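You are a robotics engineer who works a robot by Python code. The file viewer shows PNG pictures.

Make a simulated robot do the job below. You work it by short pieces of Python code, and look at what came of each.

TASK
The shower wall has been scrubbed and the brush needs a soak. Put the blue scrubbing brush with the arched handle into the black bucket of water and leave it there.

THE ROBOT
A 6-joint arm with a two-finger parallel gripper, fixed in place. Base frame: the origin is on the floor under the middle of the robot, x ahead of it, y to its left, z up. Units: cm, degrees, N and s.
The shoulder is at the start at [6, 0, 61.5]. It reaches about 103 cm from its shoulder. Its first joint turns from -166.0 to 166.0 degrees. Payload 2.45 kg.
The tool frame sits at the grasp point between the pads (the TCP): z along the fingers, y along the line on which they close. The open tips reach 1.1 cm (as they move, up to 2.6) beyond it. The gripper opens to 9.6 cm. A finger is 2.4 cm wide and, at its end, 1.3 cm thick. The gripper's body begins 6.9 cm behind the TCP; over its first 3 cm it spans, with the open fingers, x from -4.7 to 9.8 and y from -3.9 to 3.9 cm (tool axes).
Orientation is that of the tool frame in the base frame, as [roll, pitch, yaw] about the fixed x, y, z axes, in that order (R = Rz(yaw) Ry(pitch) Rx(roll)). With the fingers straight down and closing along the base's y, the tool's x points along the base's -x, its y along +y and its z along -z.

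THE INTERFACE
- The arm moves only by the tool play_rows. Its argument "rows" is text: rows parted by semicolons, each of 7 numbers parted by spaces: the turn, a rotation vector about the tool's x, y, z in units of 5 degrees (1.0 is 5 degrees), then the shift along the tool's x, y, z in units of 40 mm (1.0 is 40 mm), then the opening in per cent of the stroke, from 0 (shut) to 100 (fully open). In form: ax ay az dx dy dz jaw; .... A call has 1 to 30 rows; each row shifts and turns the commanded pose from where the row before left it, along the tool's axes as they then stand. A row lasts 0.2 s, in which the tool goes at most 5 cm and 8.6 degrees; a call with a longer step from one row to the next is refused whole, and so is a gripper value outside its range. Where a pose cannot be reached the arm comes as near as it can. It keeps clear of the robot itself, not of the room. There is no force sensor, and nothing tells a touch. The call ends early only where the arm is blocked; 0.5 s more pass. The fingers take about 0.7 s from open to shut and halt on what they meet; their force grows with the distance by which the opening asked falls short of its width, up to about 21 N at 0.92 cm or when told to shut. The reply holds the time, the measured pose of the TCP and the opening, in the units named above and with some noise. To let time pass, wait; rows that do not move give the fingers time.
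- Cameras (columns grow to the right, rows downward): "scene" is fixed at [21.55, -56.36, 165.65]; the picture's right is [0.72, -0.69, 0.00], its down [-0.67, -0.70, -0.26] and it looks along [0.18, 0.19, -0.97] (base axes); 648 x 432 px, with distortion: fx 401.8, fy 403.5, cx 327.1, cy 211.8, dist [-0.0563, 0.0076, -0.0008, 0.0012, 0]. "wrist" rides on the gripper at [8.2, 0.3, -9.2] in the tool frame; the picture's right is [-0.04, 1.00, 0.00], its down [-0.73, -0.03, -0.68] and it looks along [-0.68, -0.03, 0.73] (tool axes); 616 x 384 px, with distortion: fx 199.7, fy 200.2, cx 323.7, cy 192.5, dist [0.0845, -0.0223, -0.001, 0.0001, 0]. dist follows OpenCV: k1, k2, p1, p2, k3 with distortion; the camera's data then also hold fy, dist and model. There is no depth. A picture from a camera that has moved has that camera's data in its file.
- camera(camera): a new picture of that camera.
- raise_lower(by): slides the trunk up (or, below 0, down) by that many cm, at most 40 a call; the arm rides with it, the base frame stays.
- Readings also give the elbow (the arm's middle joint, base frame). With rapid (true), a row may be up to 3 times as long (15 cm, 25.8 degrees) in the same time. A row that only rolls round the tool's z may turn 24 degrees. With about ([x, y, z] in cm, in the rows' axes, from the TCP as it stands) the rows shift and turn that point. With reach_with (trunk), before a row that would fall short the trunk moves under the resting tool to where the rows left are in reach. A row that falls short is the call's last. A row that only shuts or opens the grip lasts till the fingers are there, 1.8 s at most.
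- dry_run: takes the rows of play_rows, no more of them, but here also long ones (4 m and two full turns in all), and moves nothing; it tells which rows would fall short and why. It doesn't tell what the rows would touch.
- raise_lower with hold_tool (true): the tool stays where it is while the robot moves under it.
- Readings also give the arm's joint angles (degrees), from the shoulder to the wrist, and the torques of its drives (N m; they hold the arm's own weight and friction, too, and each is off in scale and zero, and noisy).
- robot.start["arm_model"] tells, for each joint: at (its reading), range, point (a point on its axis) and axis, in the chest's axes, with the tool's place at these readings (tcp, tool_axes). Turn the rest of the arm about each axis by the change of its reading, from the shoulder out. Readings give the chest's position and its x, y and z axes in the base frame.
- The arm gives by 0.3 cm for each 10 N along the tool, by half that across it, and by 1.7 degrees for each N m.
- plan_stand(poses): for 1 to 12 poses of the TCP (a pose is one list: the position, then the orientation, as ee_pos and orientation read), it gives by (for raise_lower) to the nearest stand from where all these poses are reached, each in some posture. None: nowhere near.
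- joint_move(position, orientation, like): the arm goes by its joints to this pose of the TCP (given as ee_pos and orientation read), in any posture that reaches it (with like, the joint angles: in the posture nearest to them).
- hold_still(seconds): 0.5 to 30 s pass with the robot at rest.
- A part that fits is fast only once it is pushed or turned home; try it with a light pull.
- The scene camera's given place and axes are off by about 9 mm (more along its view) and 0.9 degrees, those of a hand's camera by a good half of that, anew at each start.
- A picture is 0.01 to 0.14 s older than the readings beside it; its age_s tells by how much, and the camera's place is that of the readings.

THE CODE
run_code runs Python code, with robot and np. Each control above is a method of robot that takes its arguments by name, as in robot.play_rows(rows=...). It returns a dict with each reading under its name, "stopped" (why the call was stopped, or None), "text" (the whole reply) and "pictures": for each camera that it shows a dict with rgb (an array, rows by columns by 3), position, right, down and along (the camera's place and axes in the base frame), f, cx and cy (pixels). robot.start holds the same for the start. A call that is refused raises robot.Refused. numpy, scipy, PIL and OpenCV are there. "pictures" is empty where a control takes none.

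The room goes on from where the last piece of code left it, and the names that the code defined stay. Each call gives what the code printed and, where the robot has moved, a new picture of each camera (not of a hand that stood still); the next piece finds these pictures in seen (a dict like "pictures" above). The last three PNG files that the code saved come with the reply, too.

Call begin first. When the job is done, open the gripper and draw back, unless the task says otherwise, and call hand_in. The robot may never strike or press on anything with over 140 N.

Request:
begin()

```text
The code runs in /workdir/runs/start0.
t: 0.0
ee_pos: [2.01, -36.68, 100.07]
orientation: [-180.0, 0.0, -179.8]
gripper_width: 9.61
joint angles: [96.4, -0.8, 0.0, 67.1, 0.0, 113.7, -96.4]
joint torques: [-0.29, -11.59, 0.17, -10.1, -0.02, -0.06, -0.12]
elbow: [5.52, -3.63, 103.02]
trunk travel left (down, up): [-15.0, 0.0]
chest position: [0.03, -0.02, 61.62]
chest axes: [[1.0, 0.0002, 0.0], [-0.0002, 1.0, 0.0001], [0.0, -0.0001, 1.0]]
at 0 s; pictures: scene, wrist
```

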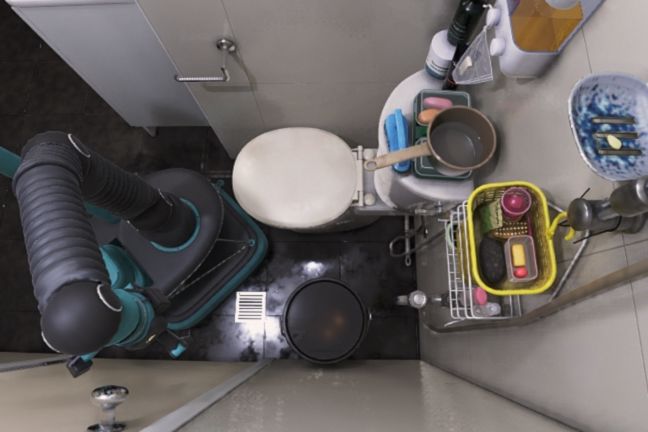

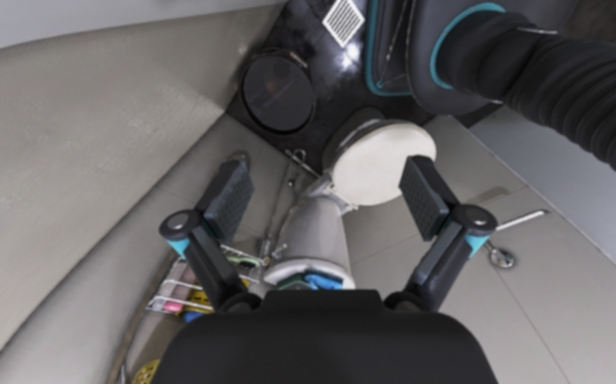

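```python
from PIL import Image
import cv2
s=robot.start
print({k:v for k,v in s.items() if k not in('pictures',)})
for k,p in s['pictures'].items():
    print(k,{a:b for a,b in p.items() if a!='rgb'})
im=s['pictures']['scene']['rgb']
Image.fromarray(im).resize((1944,1296),Image.LANCZOS).save('a.png')
Image.fromarray(im[50:230,340:540]).resize((1200,1080),Image.LANCZOS).save('b.png')
Image.fromarray(s['pictures']['wrist']['rgb']).resize((1848,1152),Image.LANCZOS).save('c.png')
```

```text
{'stopped': None, 'text': 't: 0.0\nee_pos: [2.01, -36.68, 100.07]\norientation: [-180.0, 0.0, -179.8]\ngripper_width: 9.61\njoint angles: [96.4, -0.8, 0.0, 67.1, 0.0, 113.7, -96.4]\njoint torques: [-0.29, -11.59, 0.17, -10.1, -0.02, -0.06, -0.12]\nelbow: [5.52, -3.63, 103.02]\ntrunk travel left (down, up): [-15.0, 0.0]\nchest position: [0.03, -0.02, 61.62]\nchest axes: [[1.0, 0.0002, 0.0], [-0.0002, 1.0, 0.0001], [0.0, -0.0001, 1.0]]', 't': 0.0, 'ee_pos': [2.01, -36.68, 100.07], 'orientation': [-180.0, 0.0, -179.8], 'gripper_width': 9.61, 'joint angles': [96.4, -0.8, 0.0, 67.1, 0.0, 113.7, -96.4], 'joint torques': [-0.29, -11.59, 0.17, -10.1, -0.02, -0.06, -0.12], 'elbow': [5.52, -3.63, 103.02], 'trunk travel left (down, up)': [-15.0, 0.0], 'chest position': [0.03, -0.02, 61.62], 'chest axes': [[1.0, 0.0002, 0.0], [-0.0002, 1.0, 0.0001], [0.0, -0.0001, 1.0]], 'arm_model': {'at': [96.36, -0.8, 0.0, 67.09, 0.01, 113.69, -96.4], 'range': [[-164.0, 164.0], [-84.0, 118.0], [0.0, 0.0], [2.0, 147.0], [-164.0, 164.0], [-115.0, 115.0], [-172.0, 172.0]], 'point': [[6.0, 0.0, -17.49], [6.0, 0.0, 0.01], [6.02, 0.18, 12.49], [5.62, -3.4, 41.66], [4.56, -12.98, 50.27], [1.91, -36.74, 60.77], [1.91, -36.74, 53.77]], 'axis': [[0.0, -0.0001, -1.0], [0.9938, -0.1107, 0.0], [0.0, 0.0, 0.0], [0.9938, -0.1107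, 0.0], [-0.1014, -0.9099, 0.4021], [0.9939, -0.1107, 0.0001], [0.0001, -0.0005, -1.0]], 'slides': [False, False, False, False, False, False, False], 'tcp': [1.91, -36.75, 38.61], 'tool_axes': [[-1.0, -0.0008, -0.0001], [-0.0008, 1.0, -0.0005], [0.0001, -0.0005, -1.0]]}}
scene {'position': array([ 21.55, -56.36, 165.65]), 'right': array([ 0.7202, -0.6938,  0.    ]), 'down': array([-0.6703, -0.6957, -0.2583]), 'along': array([ 0.1792,  0.186 , -0.9661]), 'f': 401.8, 'cx': 327.1, 'cy': 211.8, 'fy': 403.5, 'dist': array([-0.0563,  0.0076, -0.0008,  0.0012,  0.    ]), 'model': 'radial', 'age_s': 0.026}
wrist {'position': array([ -6.24, -36.27, 109.54]), 'right': array([ 3.920e-02,  9.992e-01, -5.000e-04]), 'down': array([ 0.733 , -0.0284,  0.6797]), 'along': array([ 0.6791, -0.027 , -0.7336]), 'f': 199.7, 'cx': 323.7, 'cy': 192.5, 'fy': 200.2, 'dist': array([ 0.0845, -0.0223, -0.001 ,  0.0001,  0.    ]), 'model': 'radial', 'age_s': 0.037}
at 0 s; pictures: a.png, b.png, c.png
```

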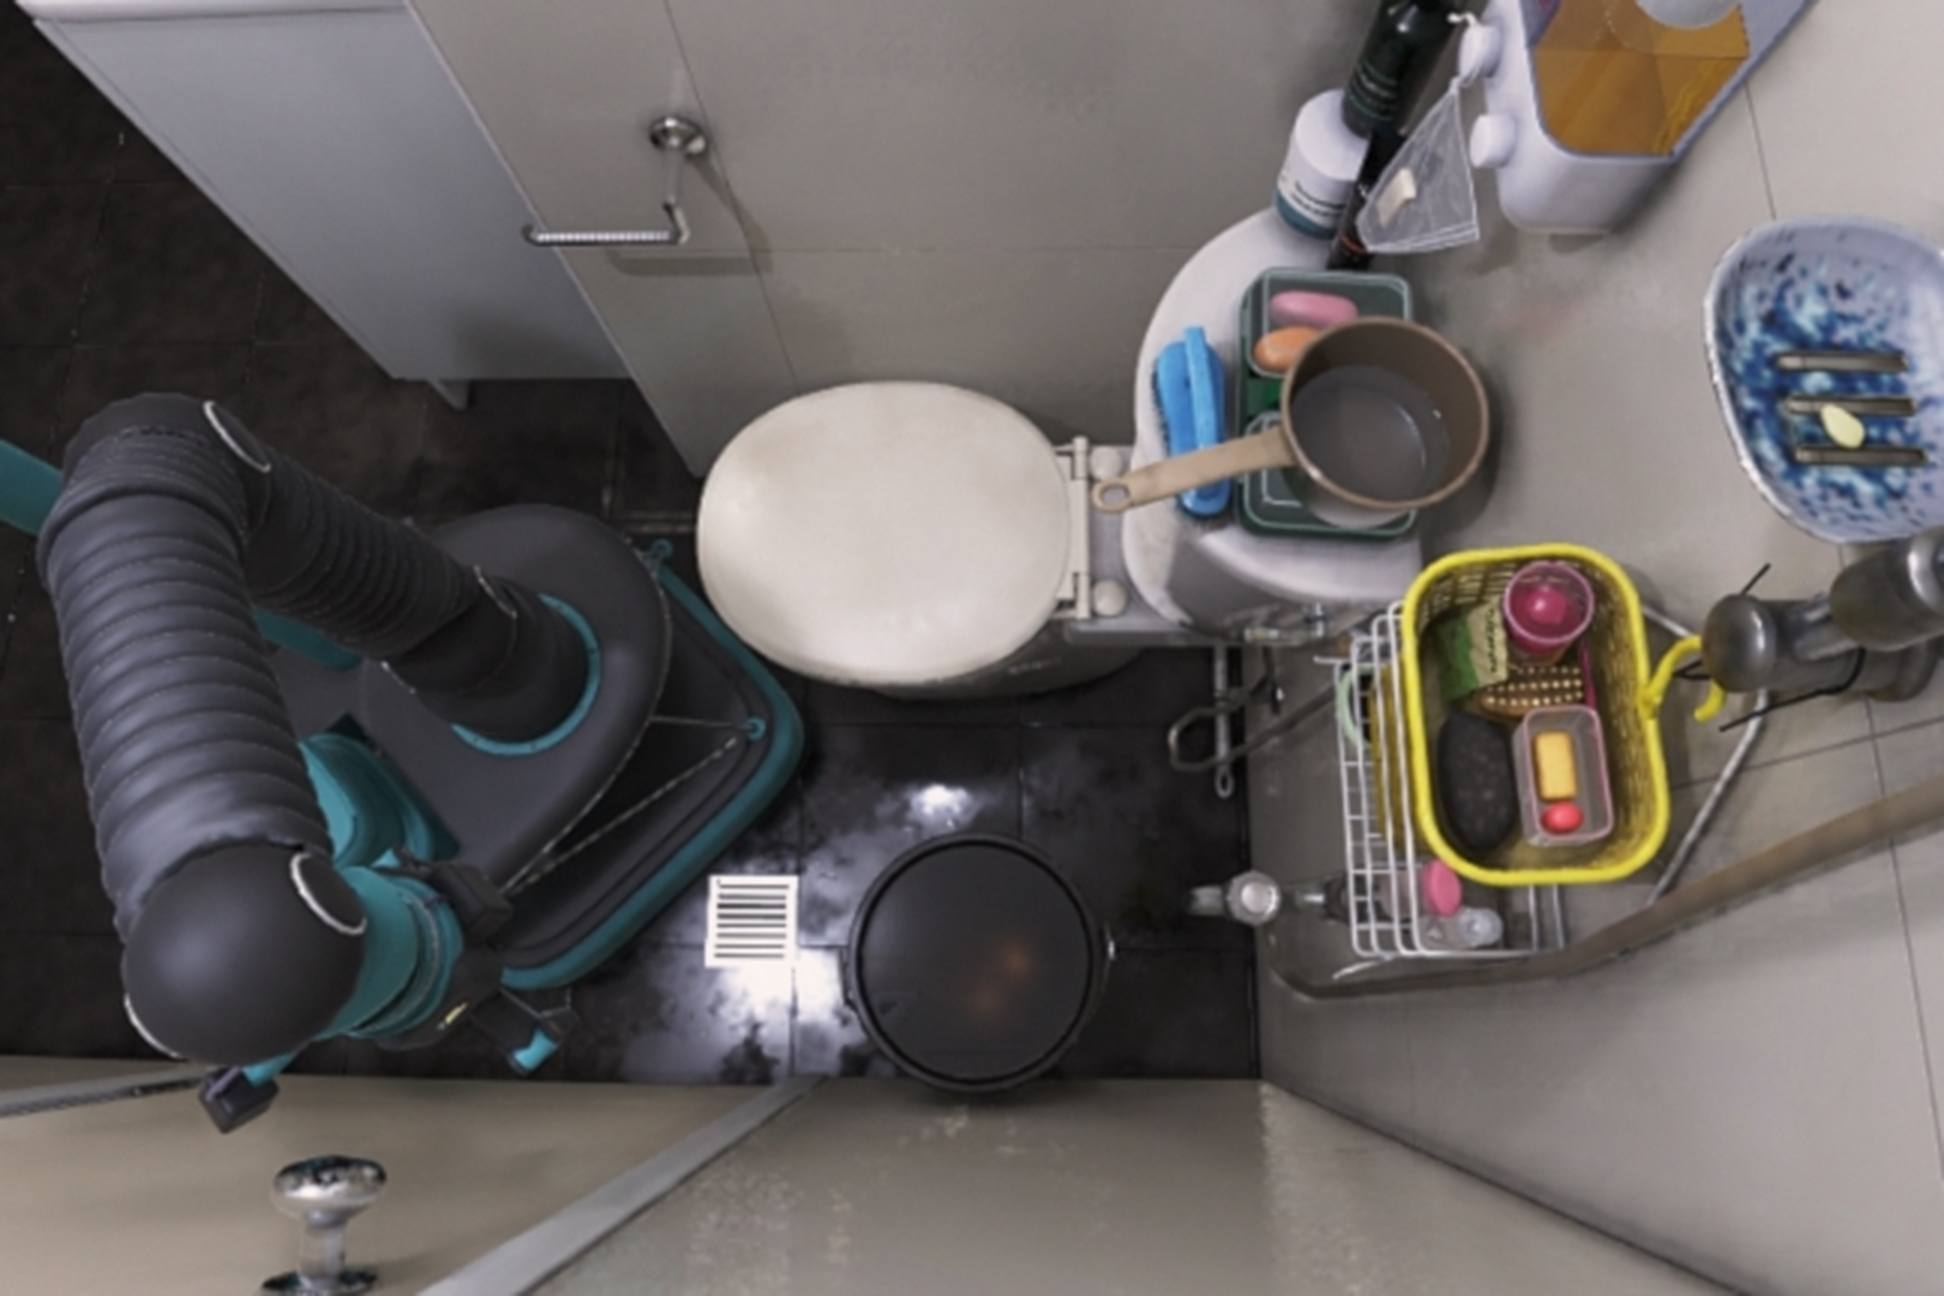

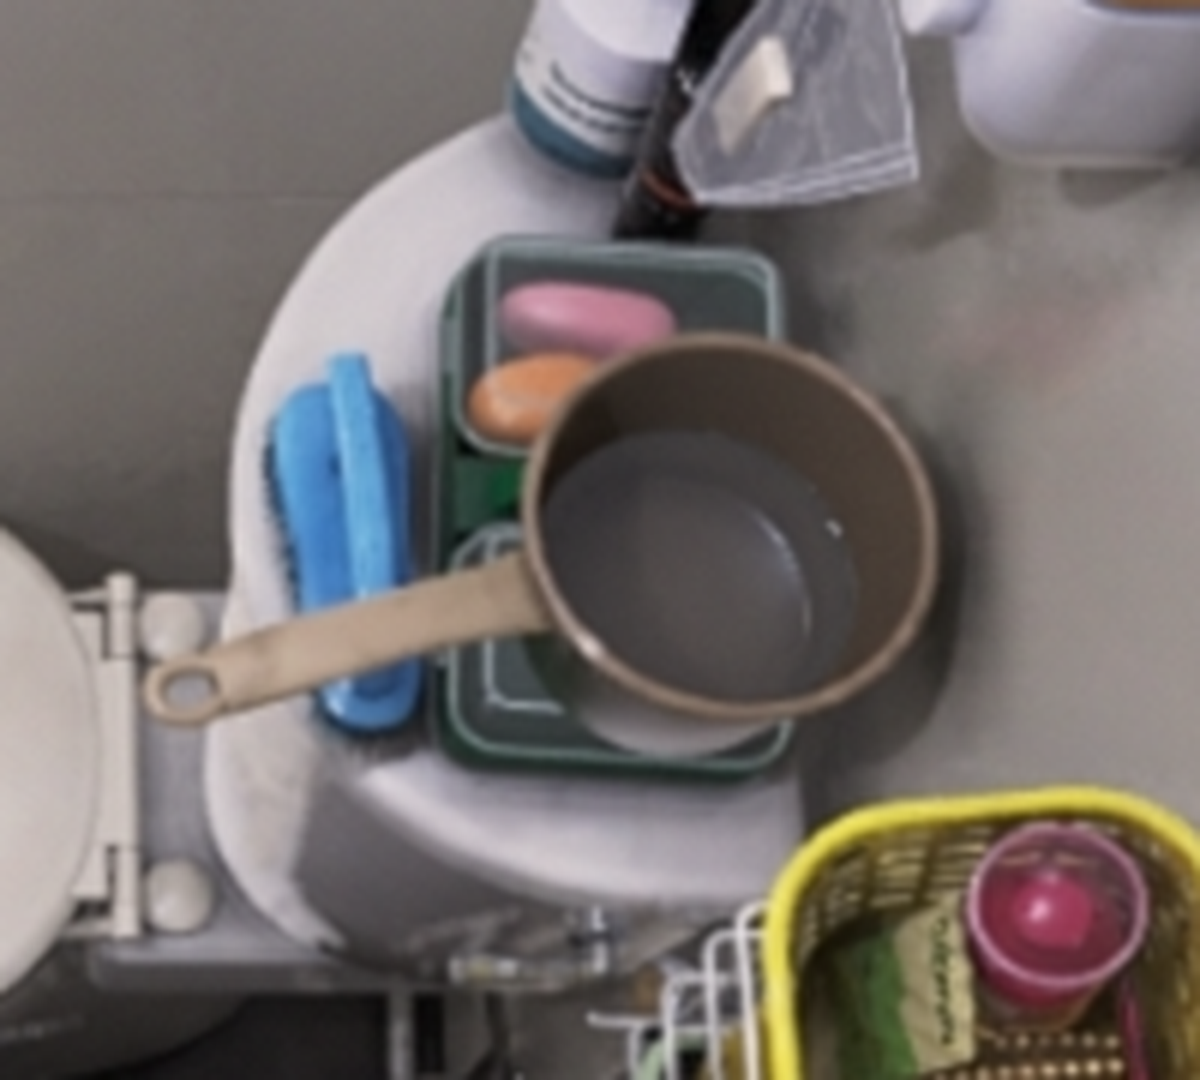

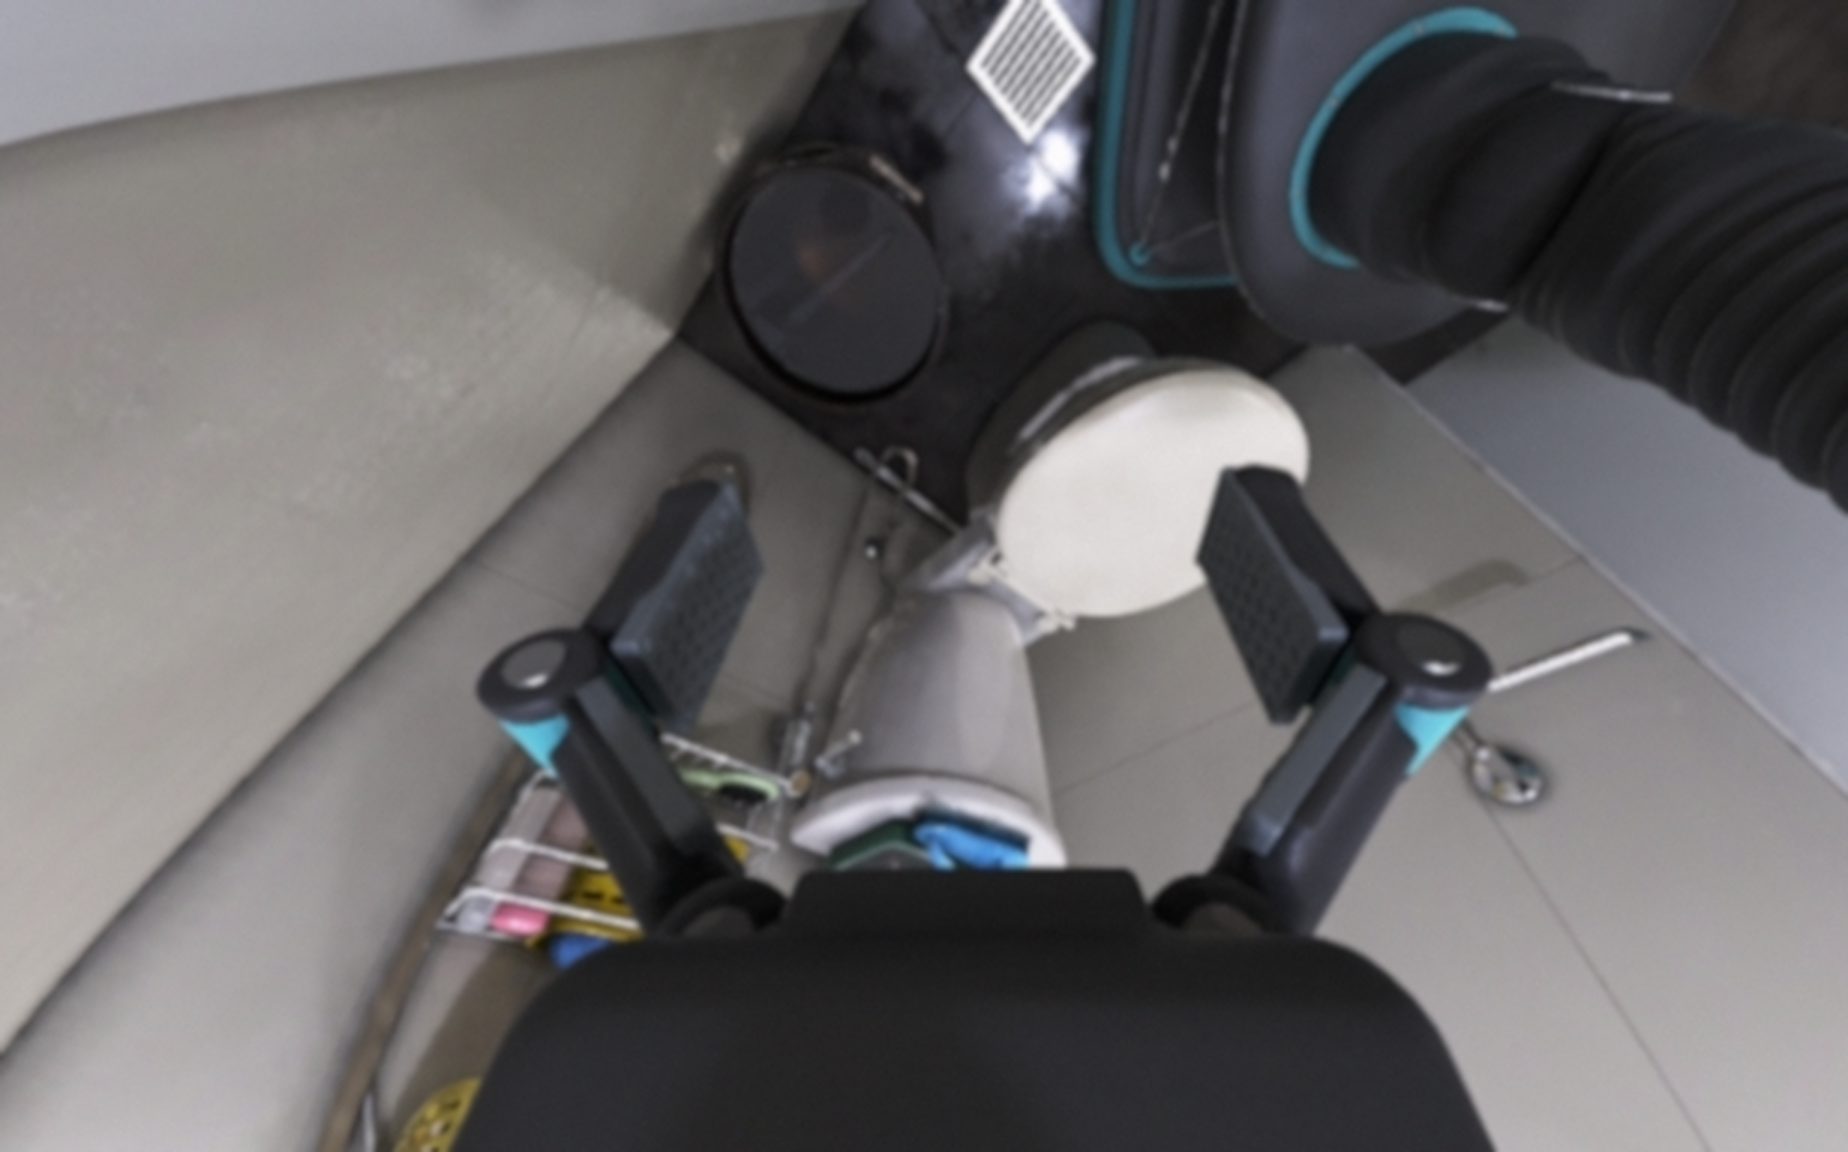

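```python
from scipy.spatial.transform import Rotation as Rot
np.set_printoptions(precision=2,suppress=True)
def K(p): return np.array([[p['f'],0,p['cx']],[0,p.get('fy',p['f']),p['cy']],[0,0,1]])
def RC(p): return np.array([p['right'],p['down'],p['along']]).T
def ray(p,u,v):
    x=cv2.undistortPointsIter(np.array([[[u,v]]],float),K(p),np.array(p['dist']),None,None,(3,100,1e-9))[0,0]
    d=RC(p)@np.array([x[0],x[1],1]); return np.array(p['position']),d/np.linalg.norm(d)
def onz(p,u,v,z):
    o,d=ray(p,u,v); return o+d*(z-o[2])/d[2]
def proj(p,X):
    X=np.atleast_2d(np.array(X,float)); Xc=(X-p['position'])@RC(p)
    return cv2.projectPoints(Xc,np.zeros(3),np.zeros(3),K(p),np.array(p['dist']))[0][:,0]
def tri(obs):
    A=np.zeros((3,3));b=np.zeros(3);L=[]
    for p,u,v in obs:
        o,d=ray(p,u,v);M=np.eye(3)-np.outer(d,d);A+=M;b+=M@o;L.append((o,M))
    X=np.linalg.solve(A,b)
    return X,np.array([np.linalg.norm(M@(X-o)) for o,M in L])
S0=s['pictures']['scene'];W0=s['pictures']['wrist']
def T3(a,b): return tri([(S0,(a[0]+.5)/3-.5,(a[1]+.5)/3-.5),(W0,(b[0]+.5)/3-.5,(b[1]+.5)/3-.5)])
print('drain',T3((752,920),(1030,62)))
print('corner',T3((1262,1080),(680,338)))
print('bucket',T3((975,960),(835,280)))
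print('brush near end',T3((1205,505),(925,832)))
print('holder base',T3((678,135),(1508,775)))
print('holder tip',T3((528,235),(1640,636)))
print('pink',T3((1440,885),(520,920)))
for n,(u,v) in dict(c1=(1262,1080),c2=(830,1078),c3=(200,1068),c4=(700,478),c5=(1245,650),c6=(630,380),c7=(390,378)).items():
    print(n,onz(S0,u/3,v/3,0))
```

```text
drain (array([  1.32, -28.48, -14.1 ]), array([0.74, 0.74]))
corner (array([ 38.15, -94.64,  -8.92]), array([0.34, 0.34]))
bucket (array([ 20.62, -56.11,  19.31]), array([0.3, 0.3]))
brush near end (array([ 56.57, -44.  ,  80.62]), array([0.29, 0.29]))
holder base (array([49.42, 11.03, 78.47]), array([0.67, 0.67]))
holder tip (array([34.58, 15.41, 74.62]), array([0.73, 0.73]))
pink (array([ 44.31, -72.7 ,  91.94]), array([0.15, 0.15]))
c1 [ 37.09 -93.09   0.  ]
c2 [ -3.36 -53.68   0.  ]
c3 [-64.55   5.12   0.  ]
c4 [38.93 21.72  0.  ]
c5 [ 77.77 -52.     0.  ]
c6 [41.55 41.39  0.  ]
c7 [15.07 67.88  0.  ]
at 0 s; pictures: none, as the robot has not moved
```

```python
th=np.radians(-44.0)
RM=np.array([[np.cos(th),-np.sin(th),0],[np.sin(th),np.cos(th),0],[0,0,1]]) # room(a,b,z)->base
def B(p): return RM@np.array(p,float)
def Rm(p): return RM.T@np.array(p,float)
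state={'r':s,'jaw':100}
def pose():
    r=state['r']; return np.array(r['ee_pos'],float),Rot.from_euler('xyz',r['orientation'],degrees=True).as_matrix()
def mkrows(p0,R0,p1,R1,jaw,step=3.0,ang=6.0):
    rv=Rot.from_matrix(R0.T@R1).as_rotvec()
    n=max(1,int(np.ceil(max(np.linalg.norm(p1-p0)/step,np.degrees(np.linalg.norm(rv))/ang))))
    rows=[];R=R0
    for i in range(n):
        d=R.T@(p1-p0)/n
        rows.append(list(np.degrees(rv)/n/5)+list(d/4)+[jaw])
        R=R@Rot.from_rotvec(rv/n).as_matrix()
    return rows
def txt(rows): return '; '.join(' '.join('%.4f'%v for v in r) for r in rows)
def show(r):
    p,R=pose()
    print('t',r['t'],'room',Rm(p),'base',p,'ori',r['orientation'],'w',r['gripper_width'],'stopped',r['stopped'])
    print('  q',r['joint angles'],'tau',r['joint torques'],'elbow room',Rm(r['elbow']),'trunk',r['trunk travel left (down, up)'])
def path(wps,jaw=None,step=3.0,ang=6.0):
    p,R=pose(); rows=[]
    j=state['jaw'] if jaw is None else jaw
    for pr,Rr in wps:
        p1=B(pr);R1=R if Rr is None else RM@Rr
        rows+=mkrows(p,R,p1,R1,j,step,ang);p,R=p1,R1
    return rows
def dry(wps,**k):
    rows=path(wps,**k)
    if len(rows)>30: rows=path(wps,step=10,ang=20)
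    r=robot.dry_run(rows=txt(rows));print(r['text']);return r
def go(wps,jaw=None,**k):
    rows=path(wps,jaw,**k)
    if jaw is not None: state['jaw']=jaw
    for i in range(0,len(rows),30):
        r=robot.play_rows(rows=txt(rows[i:i+30]));state['r']=r
        if r['stopped']: print(r['text']);break
    show(r);return r
def axes(z,x):
    z=np.array(z,float);z/=np.linalg.norm(z);x=np.array(x,float);x-=z*(x@z);x/=np.linalg.norm(x)
    return np.array([x,np.cross(z,x),z]).T
Rdown=axes([0,0,-1],[-1,0,0])
print(Rm(pose()[0]), RM.T@pose()[1])
dry([([42,8,100],Rdown)])
```

```text
[ 26.93 -24.99 100.07] [[-0.72 -0.7   0.  ]
 [-0.7   0.72 -0.  ]
 [ 0.   -0.   -1.  ]]
every row is in reach
at 0 s; pictures: scene, wrist
```

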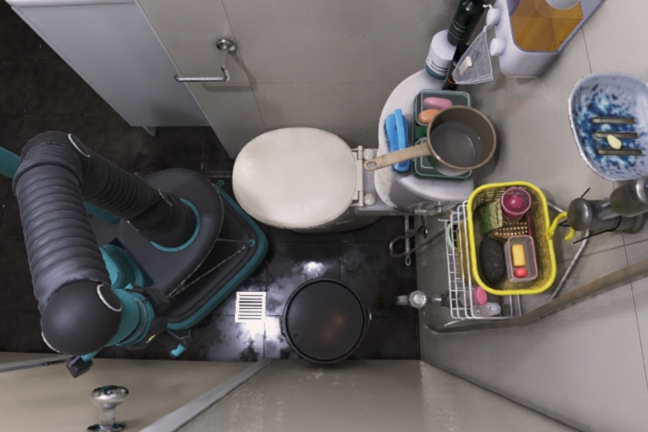

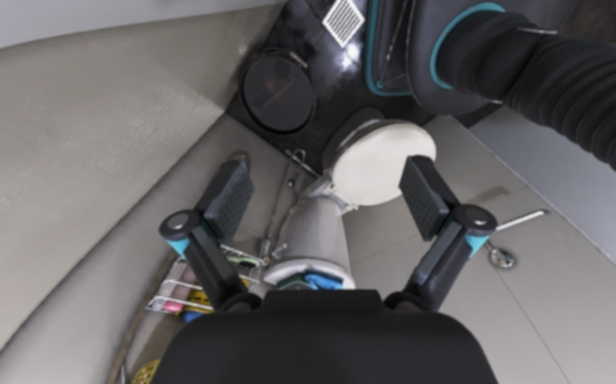

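```python
r=go([([44,8,98],Rdown)])
W1=robot.camera(camera='wrist')['pictures']['wrist']
def up(p,name,box=None,k=3):
    im=p['rgb']
    if box: im=im[box[1]:box[3],box[0]:box[2]]
    Image.fromarray(im).resize((im.shape[1]*k,im.shape[0]*k),Image.BICUBIC).save(name)
up(W1,'a.png')
```

```text
t 3.1 room [44.1   7.72 97.79] base [ 37.08 -25.08  97.79] ori [-179.6, -0.1, 135.8] w 9.61 stopped None
  q [38.6, 1.9, 0.0, 68.0, -0.4, 110.4, 5.4] tau [-0.14, -13.18, 0.15, -10.29, 0.06, -0.12, -0.14] elbow room [  9.65   4.87 103.05] trunk [-15.0, 0.0]
at 3 s; pictures: scene, wrist, a.png
```

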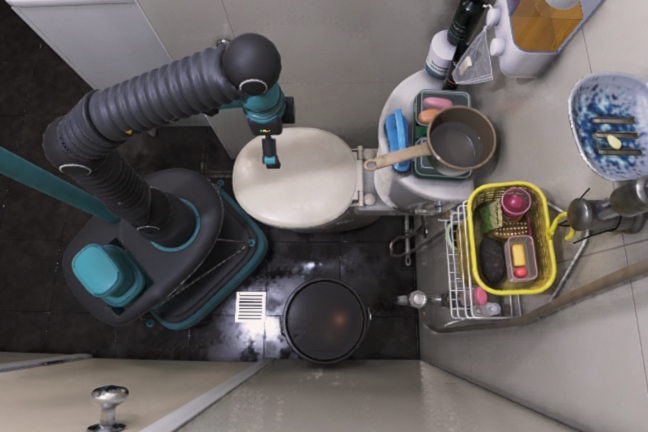

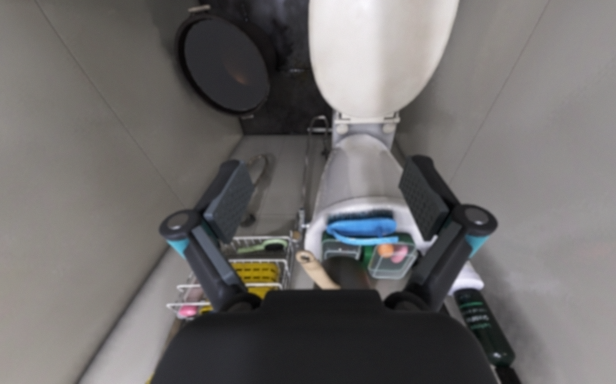

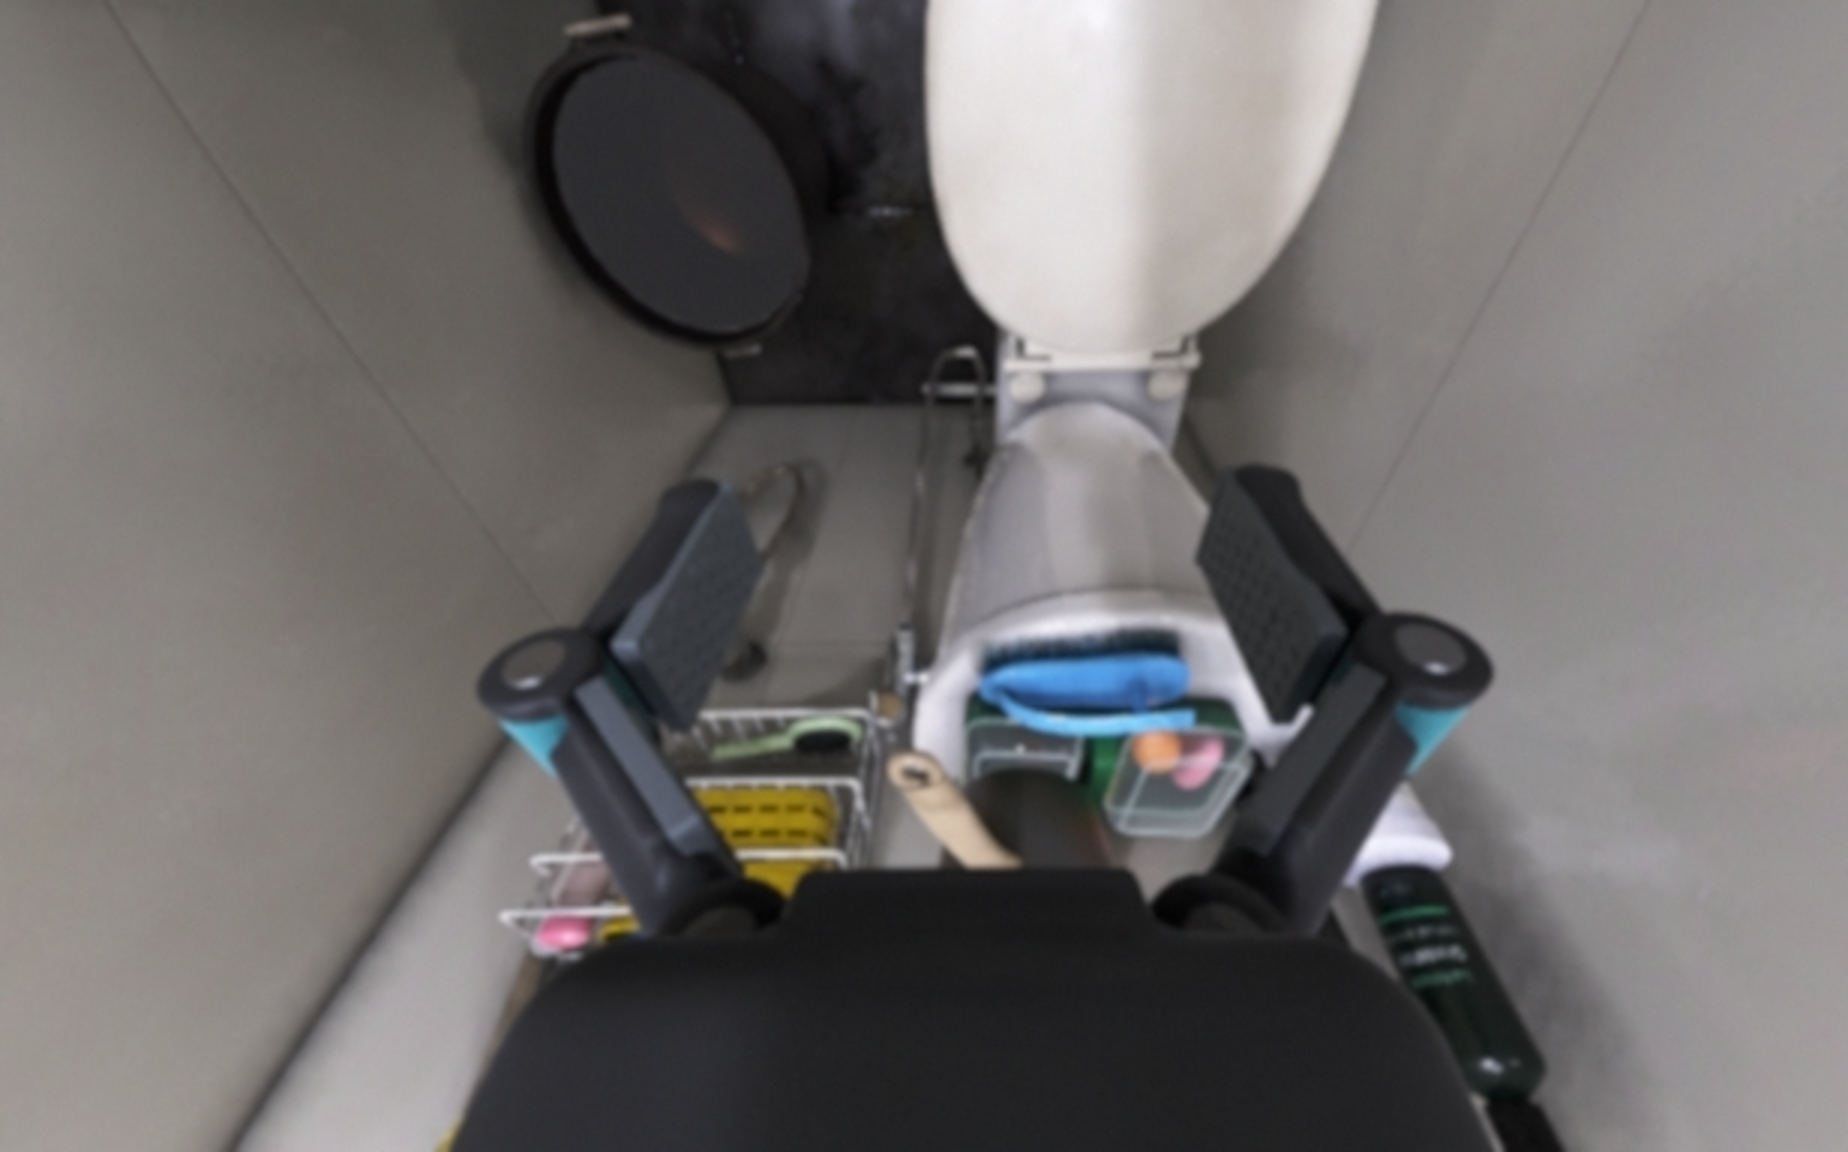

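```python
def px(a,k=3,o=(0,0)): return ((a[0]+.5)/k-.5+o[0],(a[1]+.5)/k-.5+o[1])
def TT(name,*obs):
    X,e=tri([(p,*uv) for p,uv in obs]);print(name,Rm(X),e);return Rm(X)
sb=lambda a:px(a,6,(340,50))
TT('dipper hole',(S0,sb((187,688))),(W1,px((914,772))))
TT('handle free end',(S0,sb((347,357))),(W1,px((1192,718))))
TT('brush near end',(S0,sb((368,722))),(W1,px((982,688))))
TT('orange',(S0,sb((535,395))),(W1,px((1157,750))))
TT('pink',(S0,sb((587,320))),(W1,px((1198,762))))
TT('hinge1',(S0,sb((178,895))),(W1,px((1027,386))))
TT('hinge2',(S0,sb((173,625))),(W1,px((1166,385))))
TT('corner',(S0,px((1262,1080))),(W1,px((732,405))))
TT('bucket ear',(S0,px((1110,948))),(W1,px((745,351))))
TT('bucket grip',(S0,px((845,975))),(W1,px((597,27))))
up(W1,'a.png',(280,180,440,300),8)
```

```text
dipper hole [63.27  4.03 91.4 ] [0.06 0.06]
handle free end [70.69 20.99 83.36] [0.3 0.3]
brush near end [71.4   7.19 80.19] [0.1 0.1]
orange [78.43 20.54 81.05] [0.18 0.18]
pink [80.85 24.17 80.64] [0.25 0.25]
hinge1 [68.6  13.1  37.54] [0.09 0.09]
hinge2 [68.77 29.13 38.39] [0.23 0.23]
corner [ 91.53 -42.19  -5.38] [1.06 1.06]
bucket ear [ 68.82 -24.67  24.36] [0.45 0.45]
bucket grip [ 38.14 -27.74  26.93] [1.23 1.23]
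at 3 s; pictures: a.png
```

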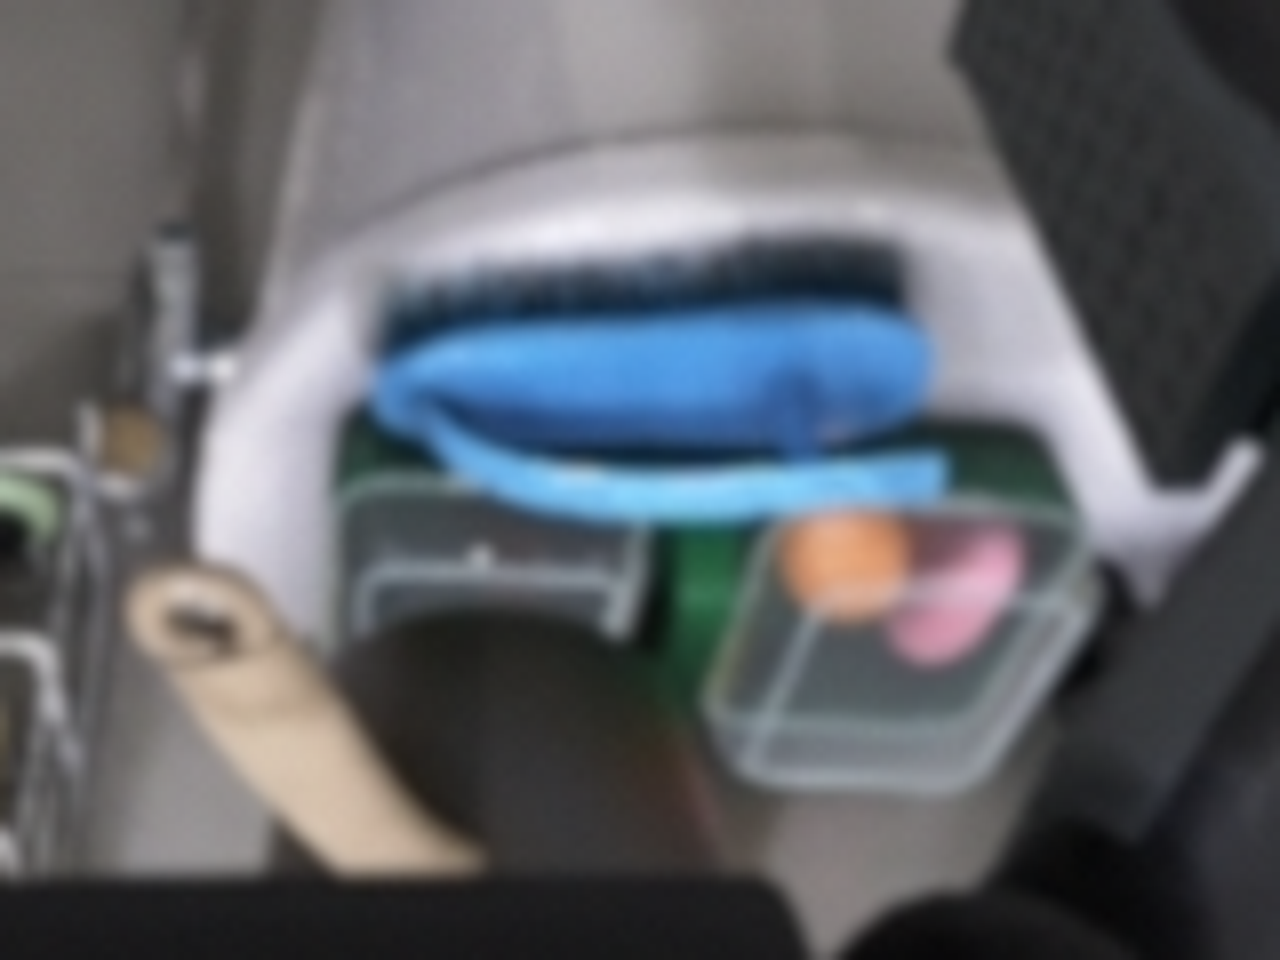

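```python
def tilt(d): 
    t=np.radians(d); return axes([np.sin(t),0,-np.cos(t)],[-np.cos(t),0,-np.sin(t)])
def cam(n='wrist'): return robot.camera(camera=n)['pictures'][n]
wp=[([54,16,90],tilt(10))]
dry(wp); r=go(wp); W2=cam(); up(W2,'a.png')
wp=[([55,16,81],tilt(28))]
dry(wp); r=go(wp); W3=cam(); up(W3,'b.png')
```

```text
every row is in reach
t 4.8 room [53.81 16.38 90.16] base [ 50.09 -25.6   90.16] ori [179.7, 10.0, 136.1] w 9.61 stopped None
  q [29.3, 8.2, 0.0, 72.9, -2.2, 89.2, 14.6] tau [-0.05, -17.48, 0.18, -11.49, 0.07, -0.36, -0.14] elbow room [ 13.76   6.58 102.13] trunk [-15.0, 0.0]
every row is in reach
t 6.1 room [54.99 15.96 81.05] base [ 50.64 -26.72  81.05] ori [179.7, 27.9, 135.9] w 9.61 stopped None
  q [28.0, -0.9, 0.0, 100.7, -8.9, 53.6, 19.5] tau [-0.62, -14.02, 0.28, -12.2, -0.16, -0.74, -0.04] elbow room [  7.34   4.96 103.2 ] trunk [-15.0, 0.0]
at 6 s; pictures: scene, wrist, a.png, b.png
```

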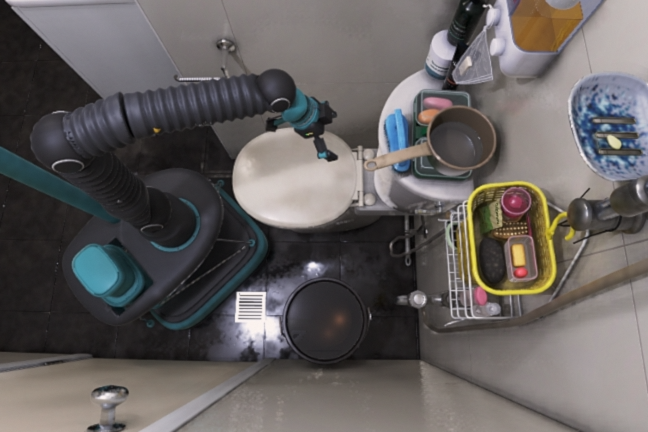

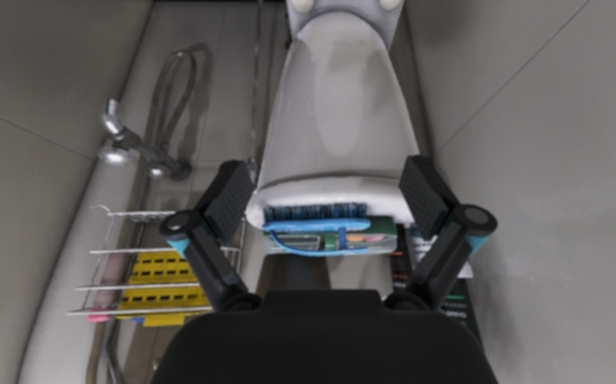

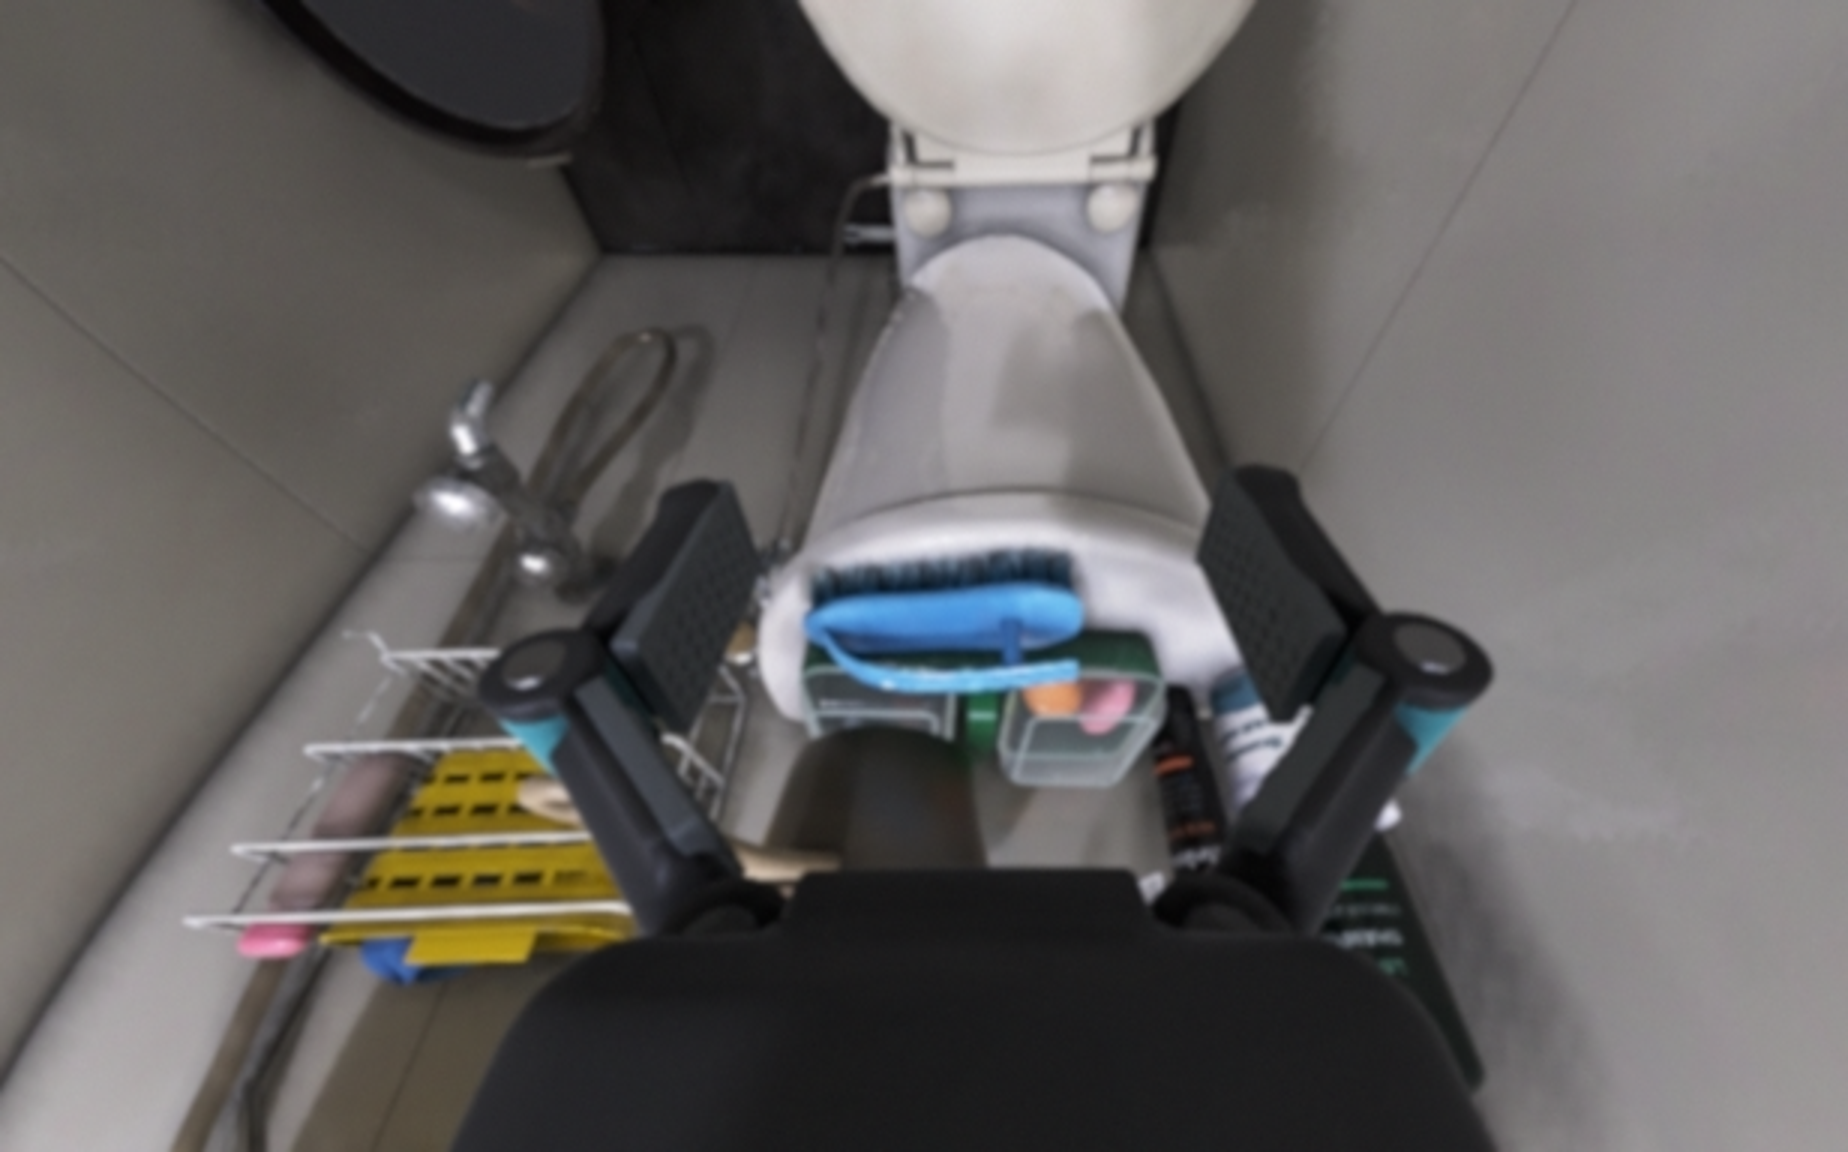

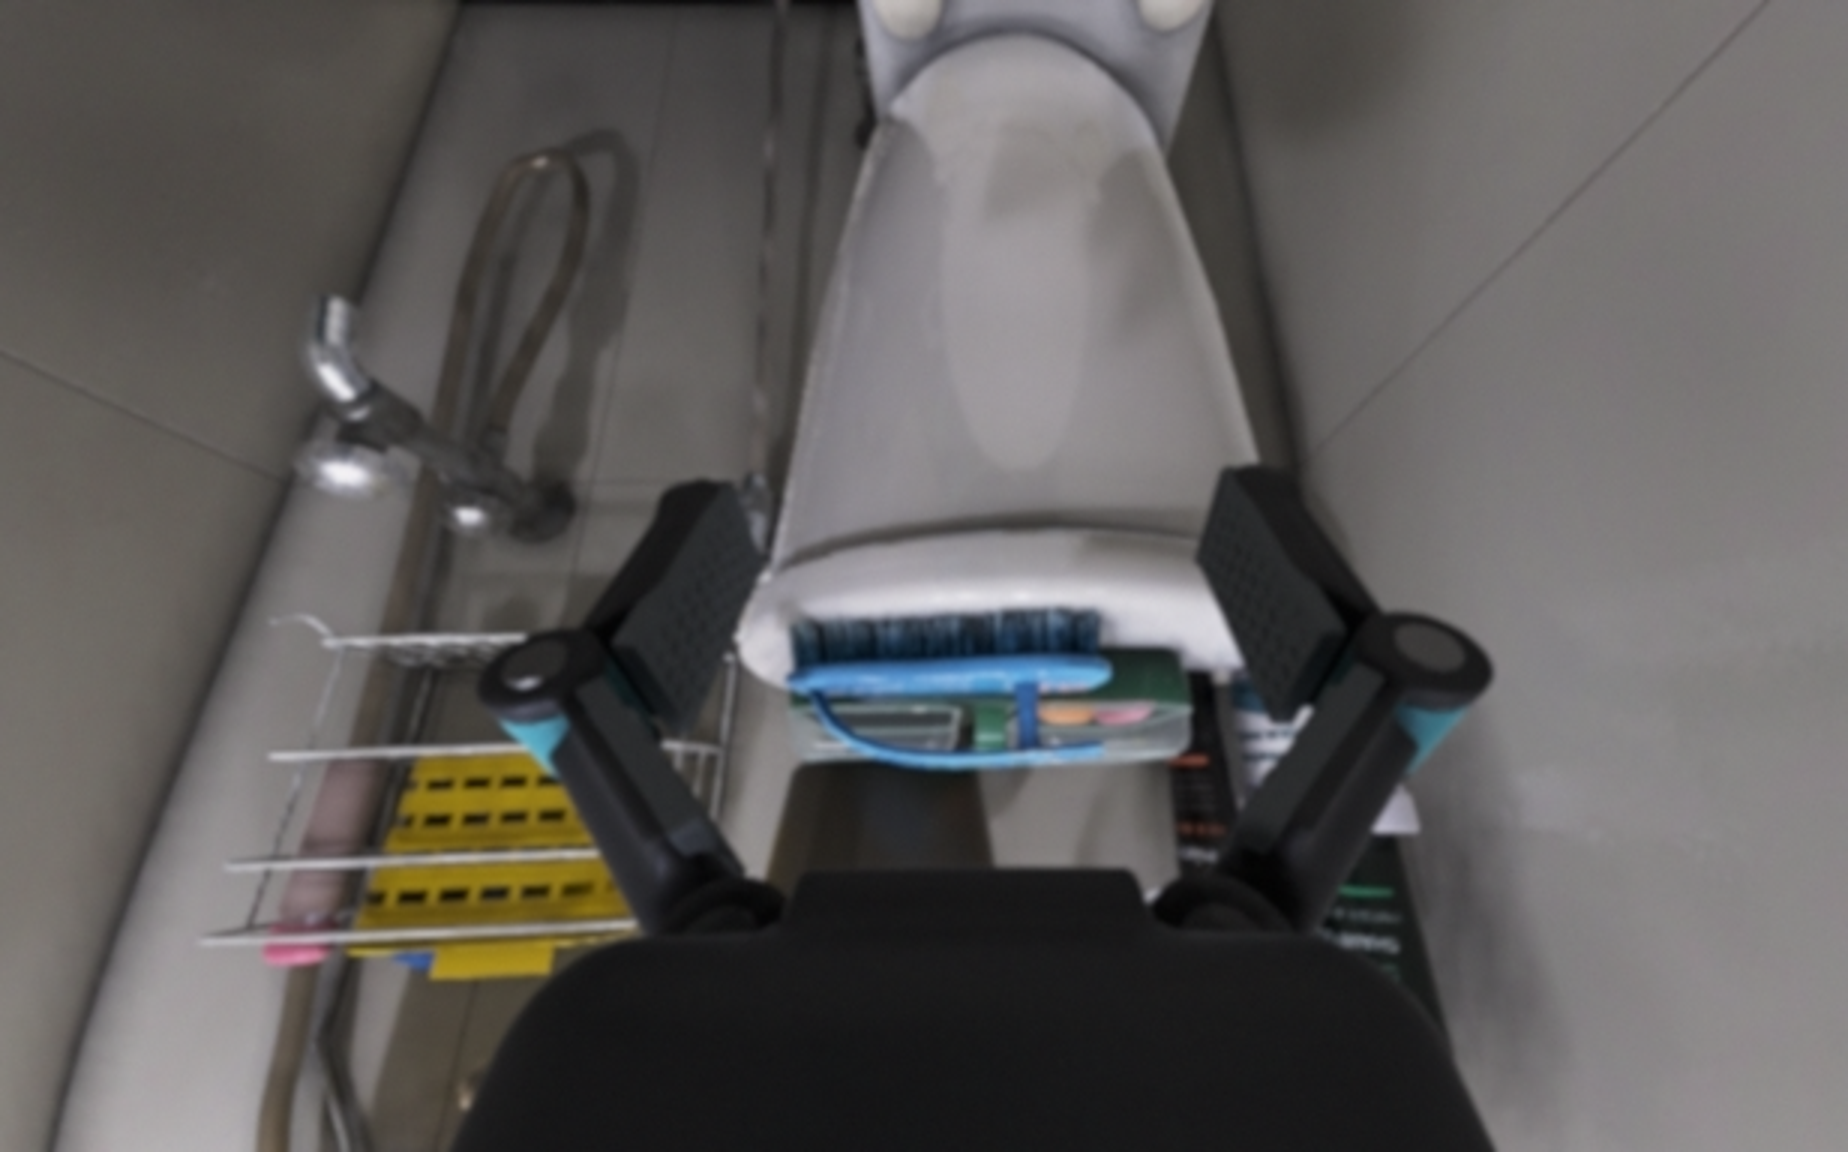

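```python
up(W2,'a.png',(245,165,405,275),8);up(W3,'b.png',(245,175,405,285),8)
S1=seen['scene']
ims=[cam('scene')['rgb'].astype(float) for i in range(5)]
Sa=dict(S1);Sa['rgb']=np.mean(ims,0).astype(np.uint8)
up(Sa,'c.png',(355,80,475,190),10)
```

```text
at 6 s; pictures: a.png, b.png, c.png
```

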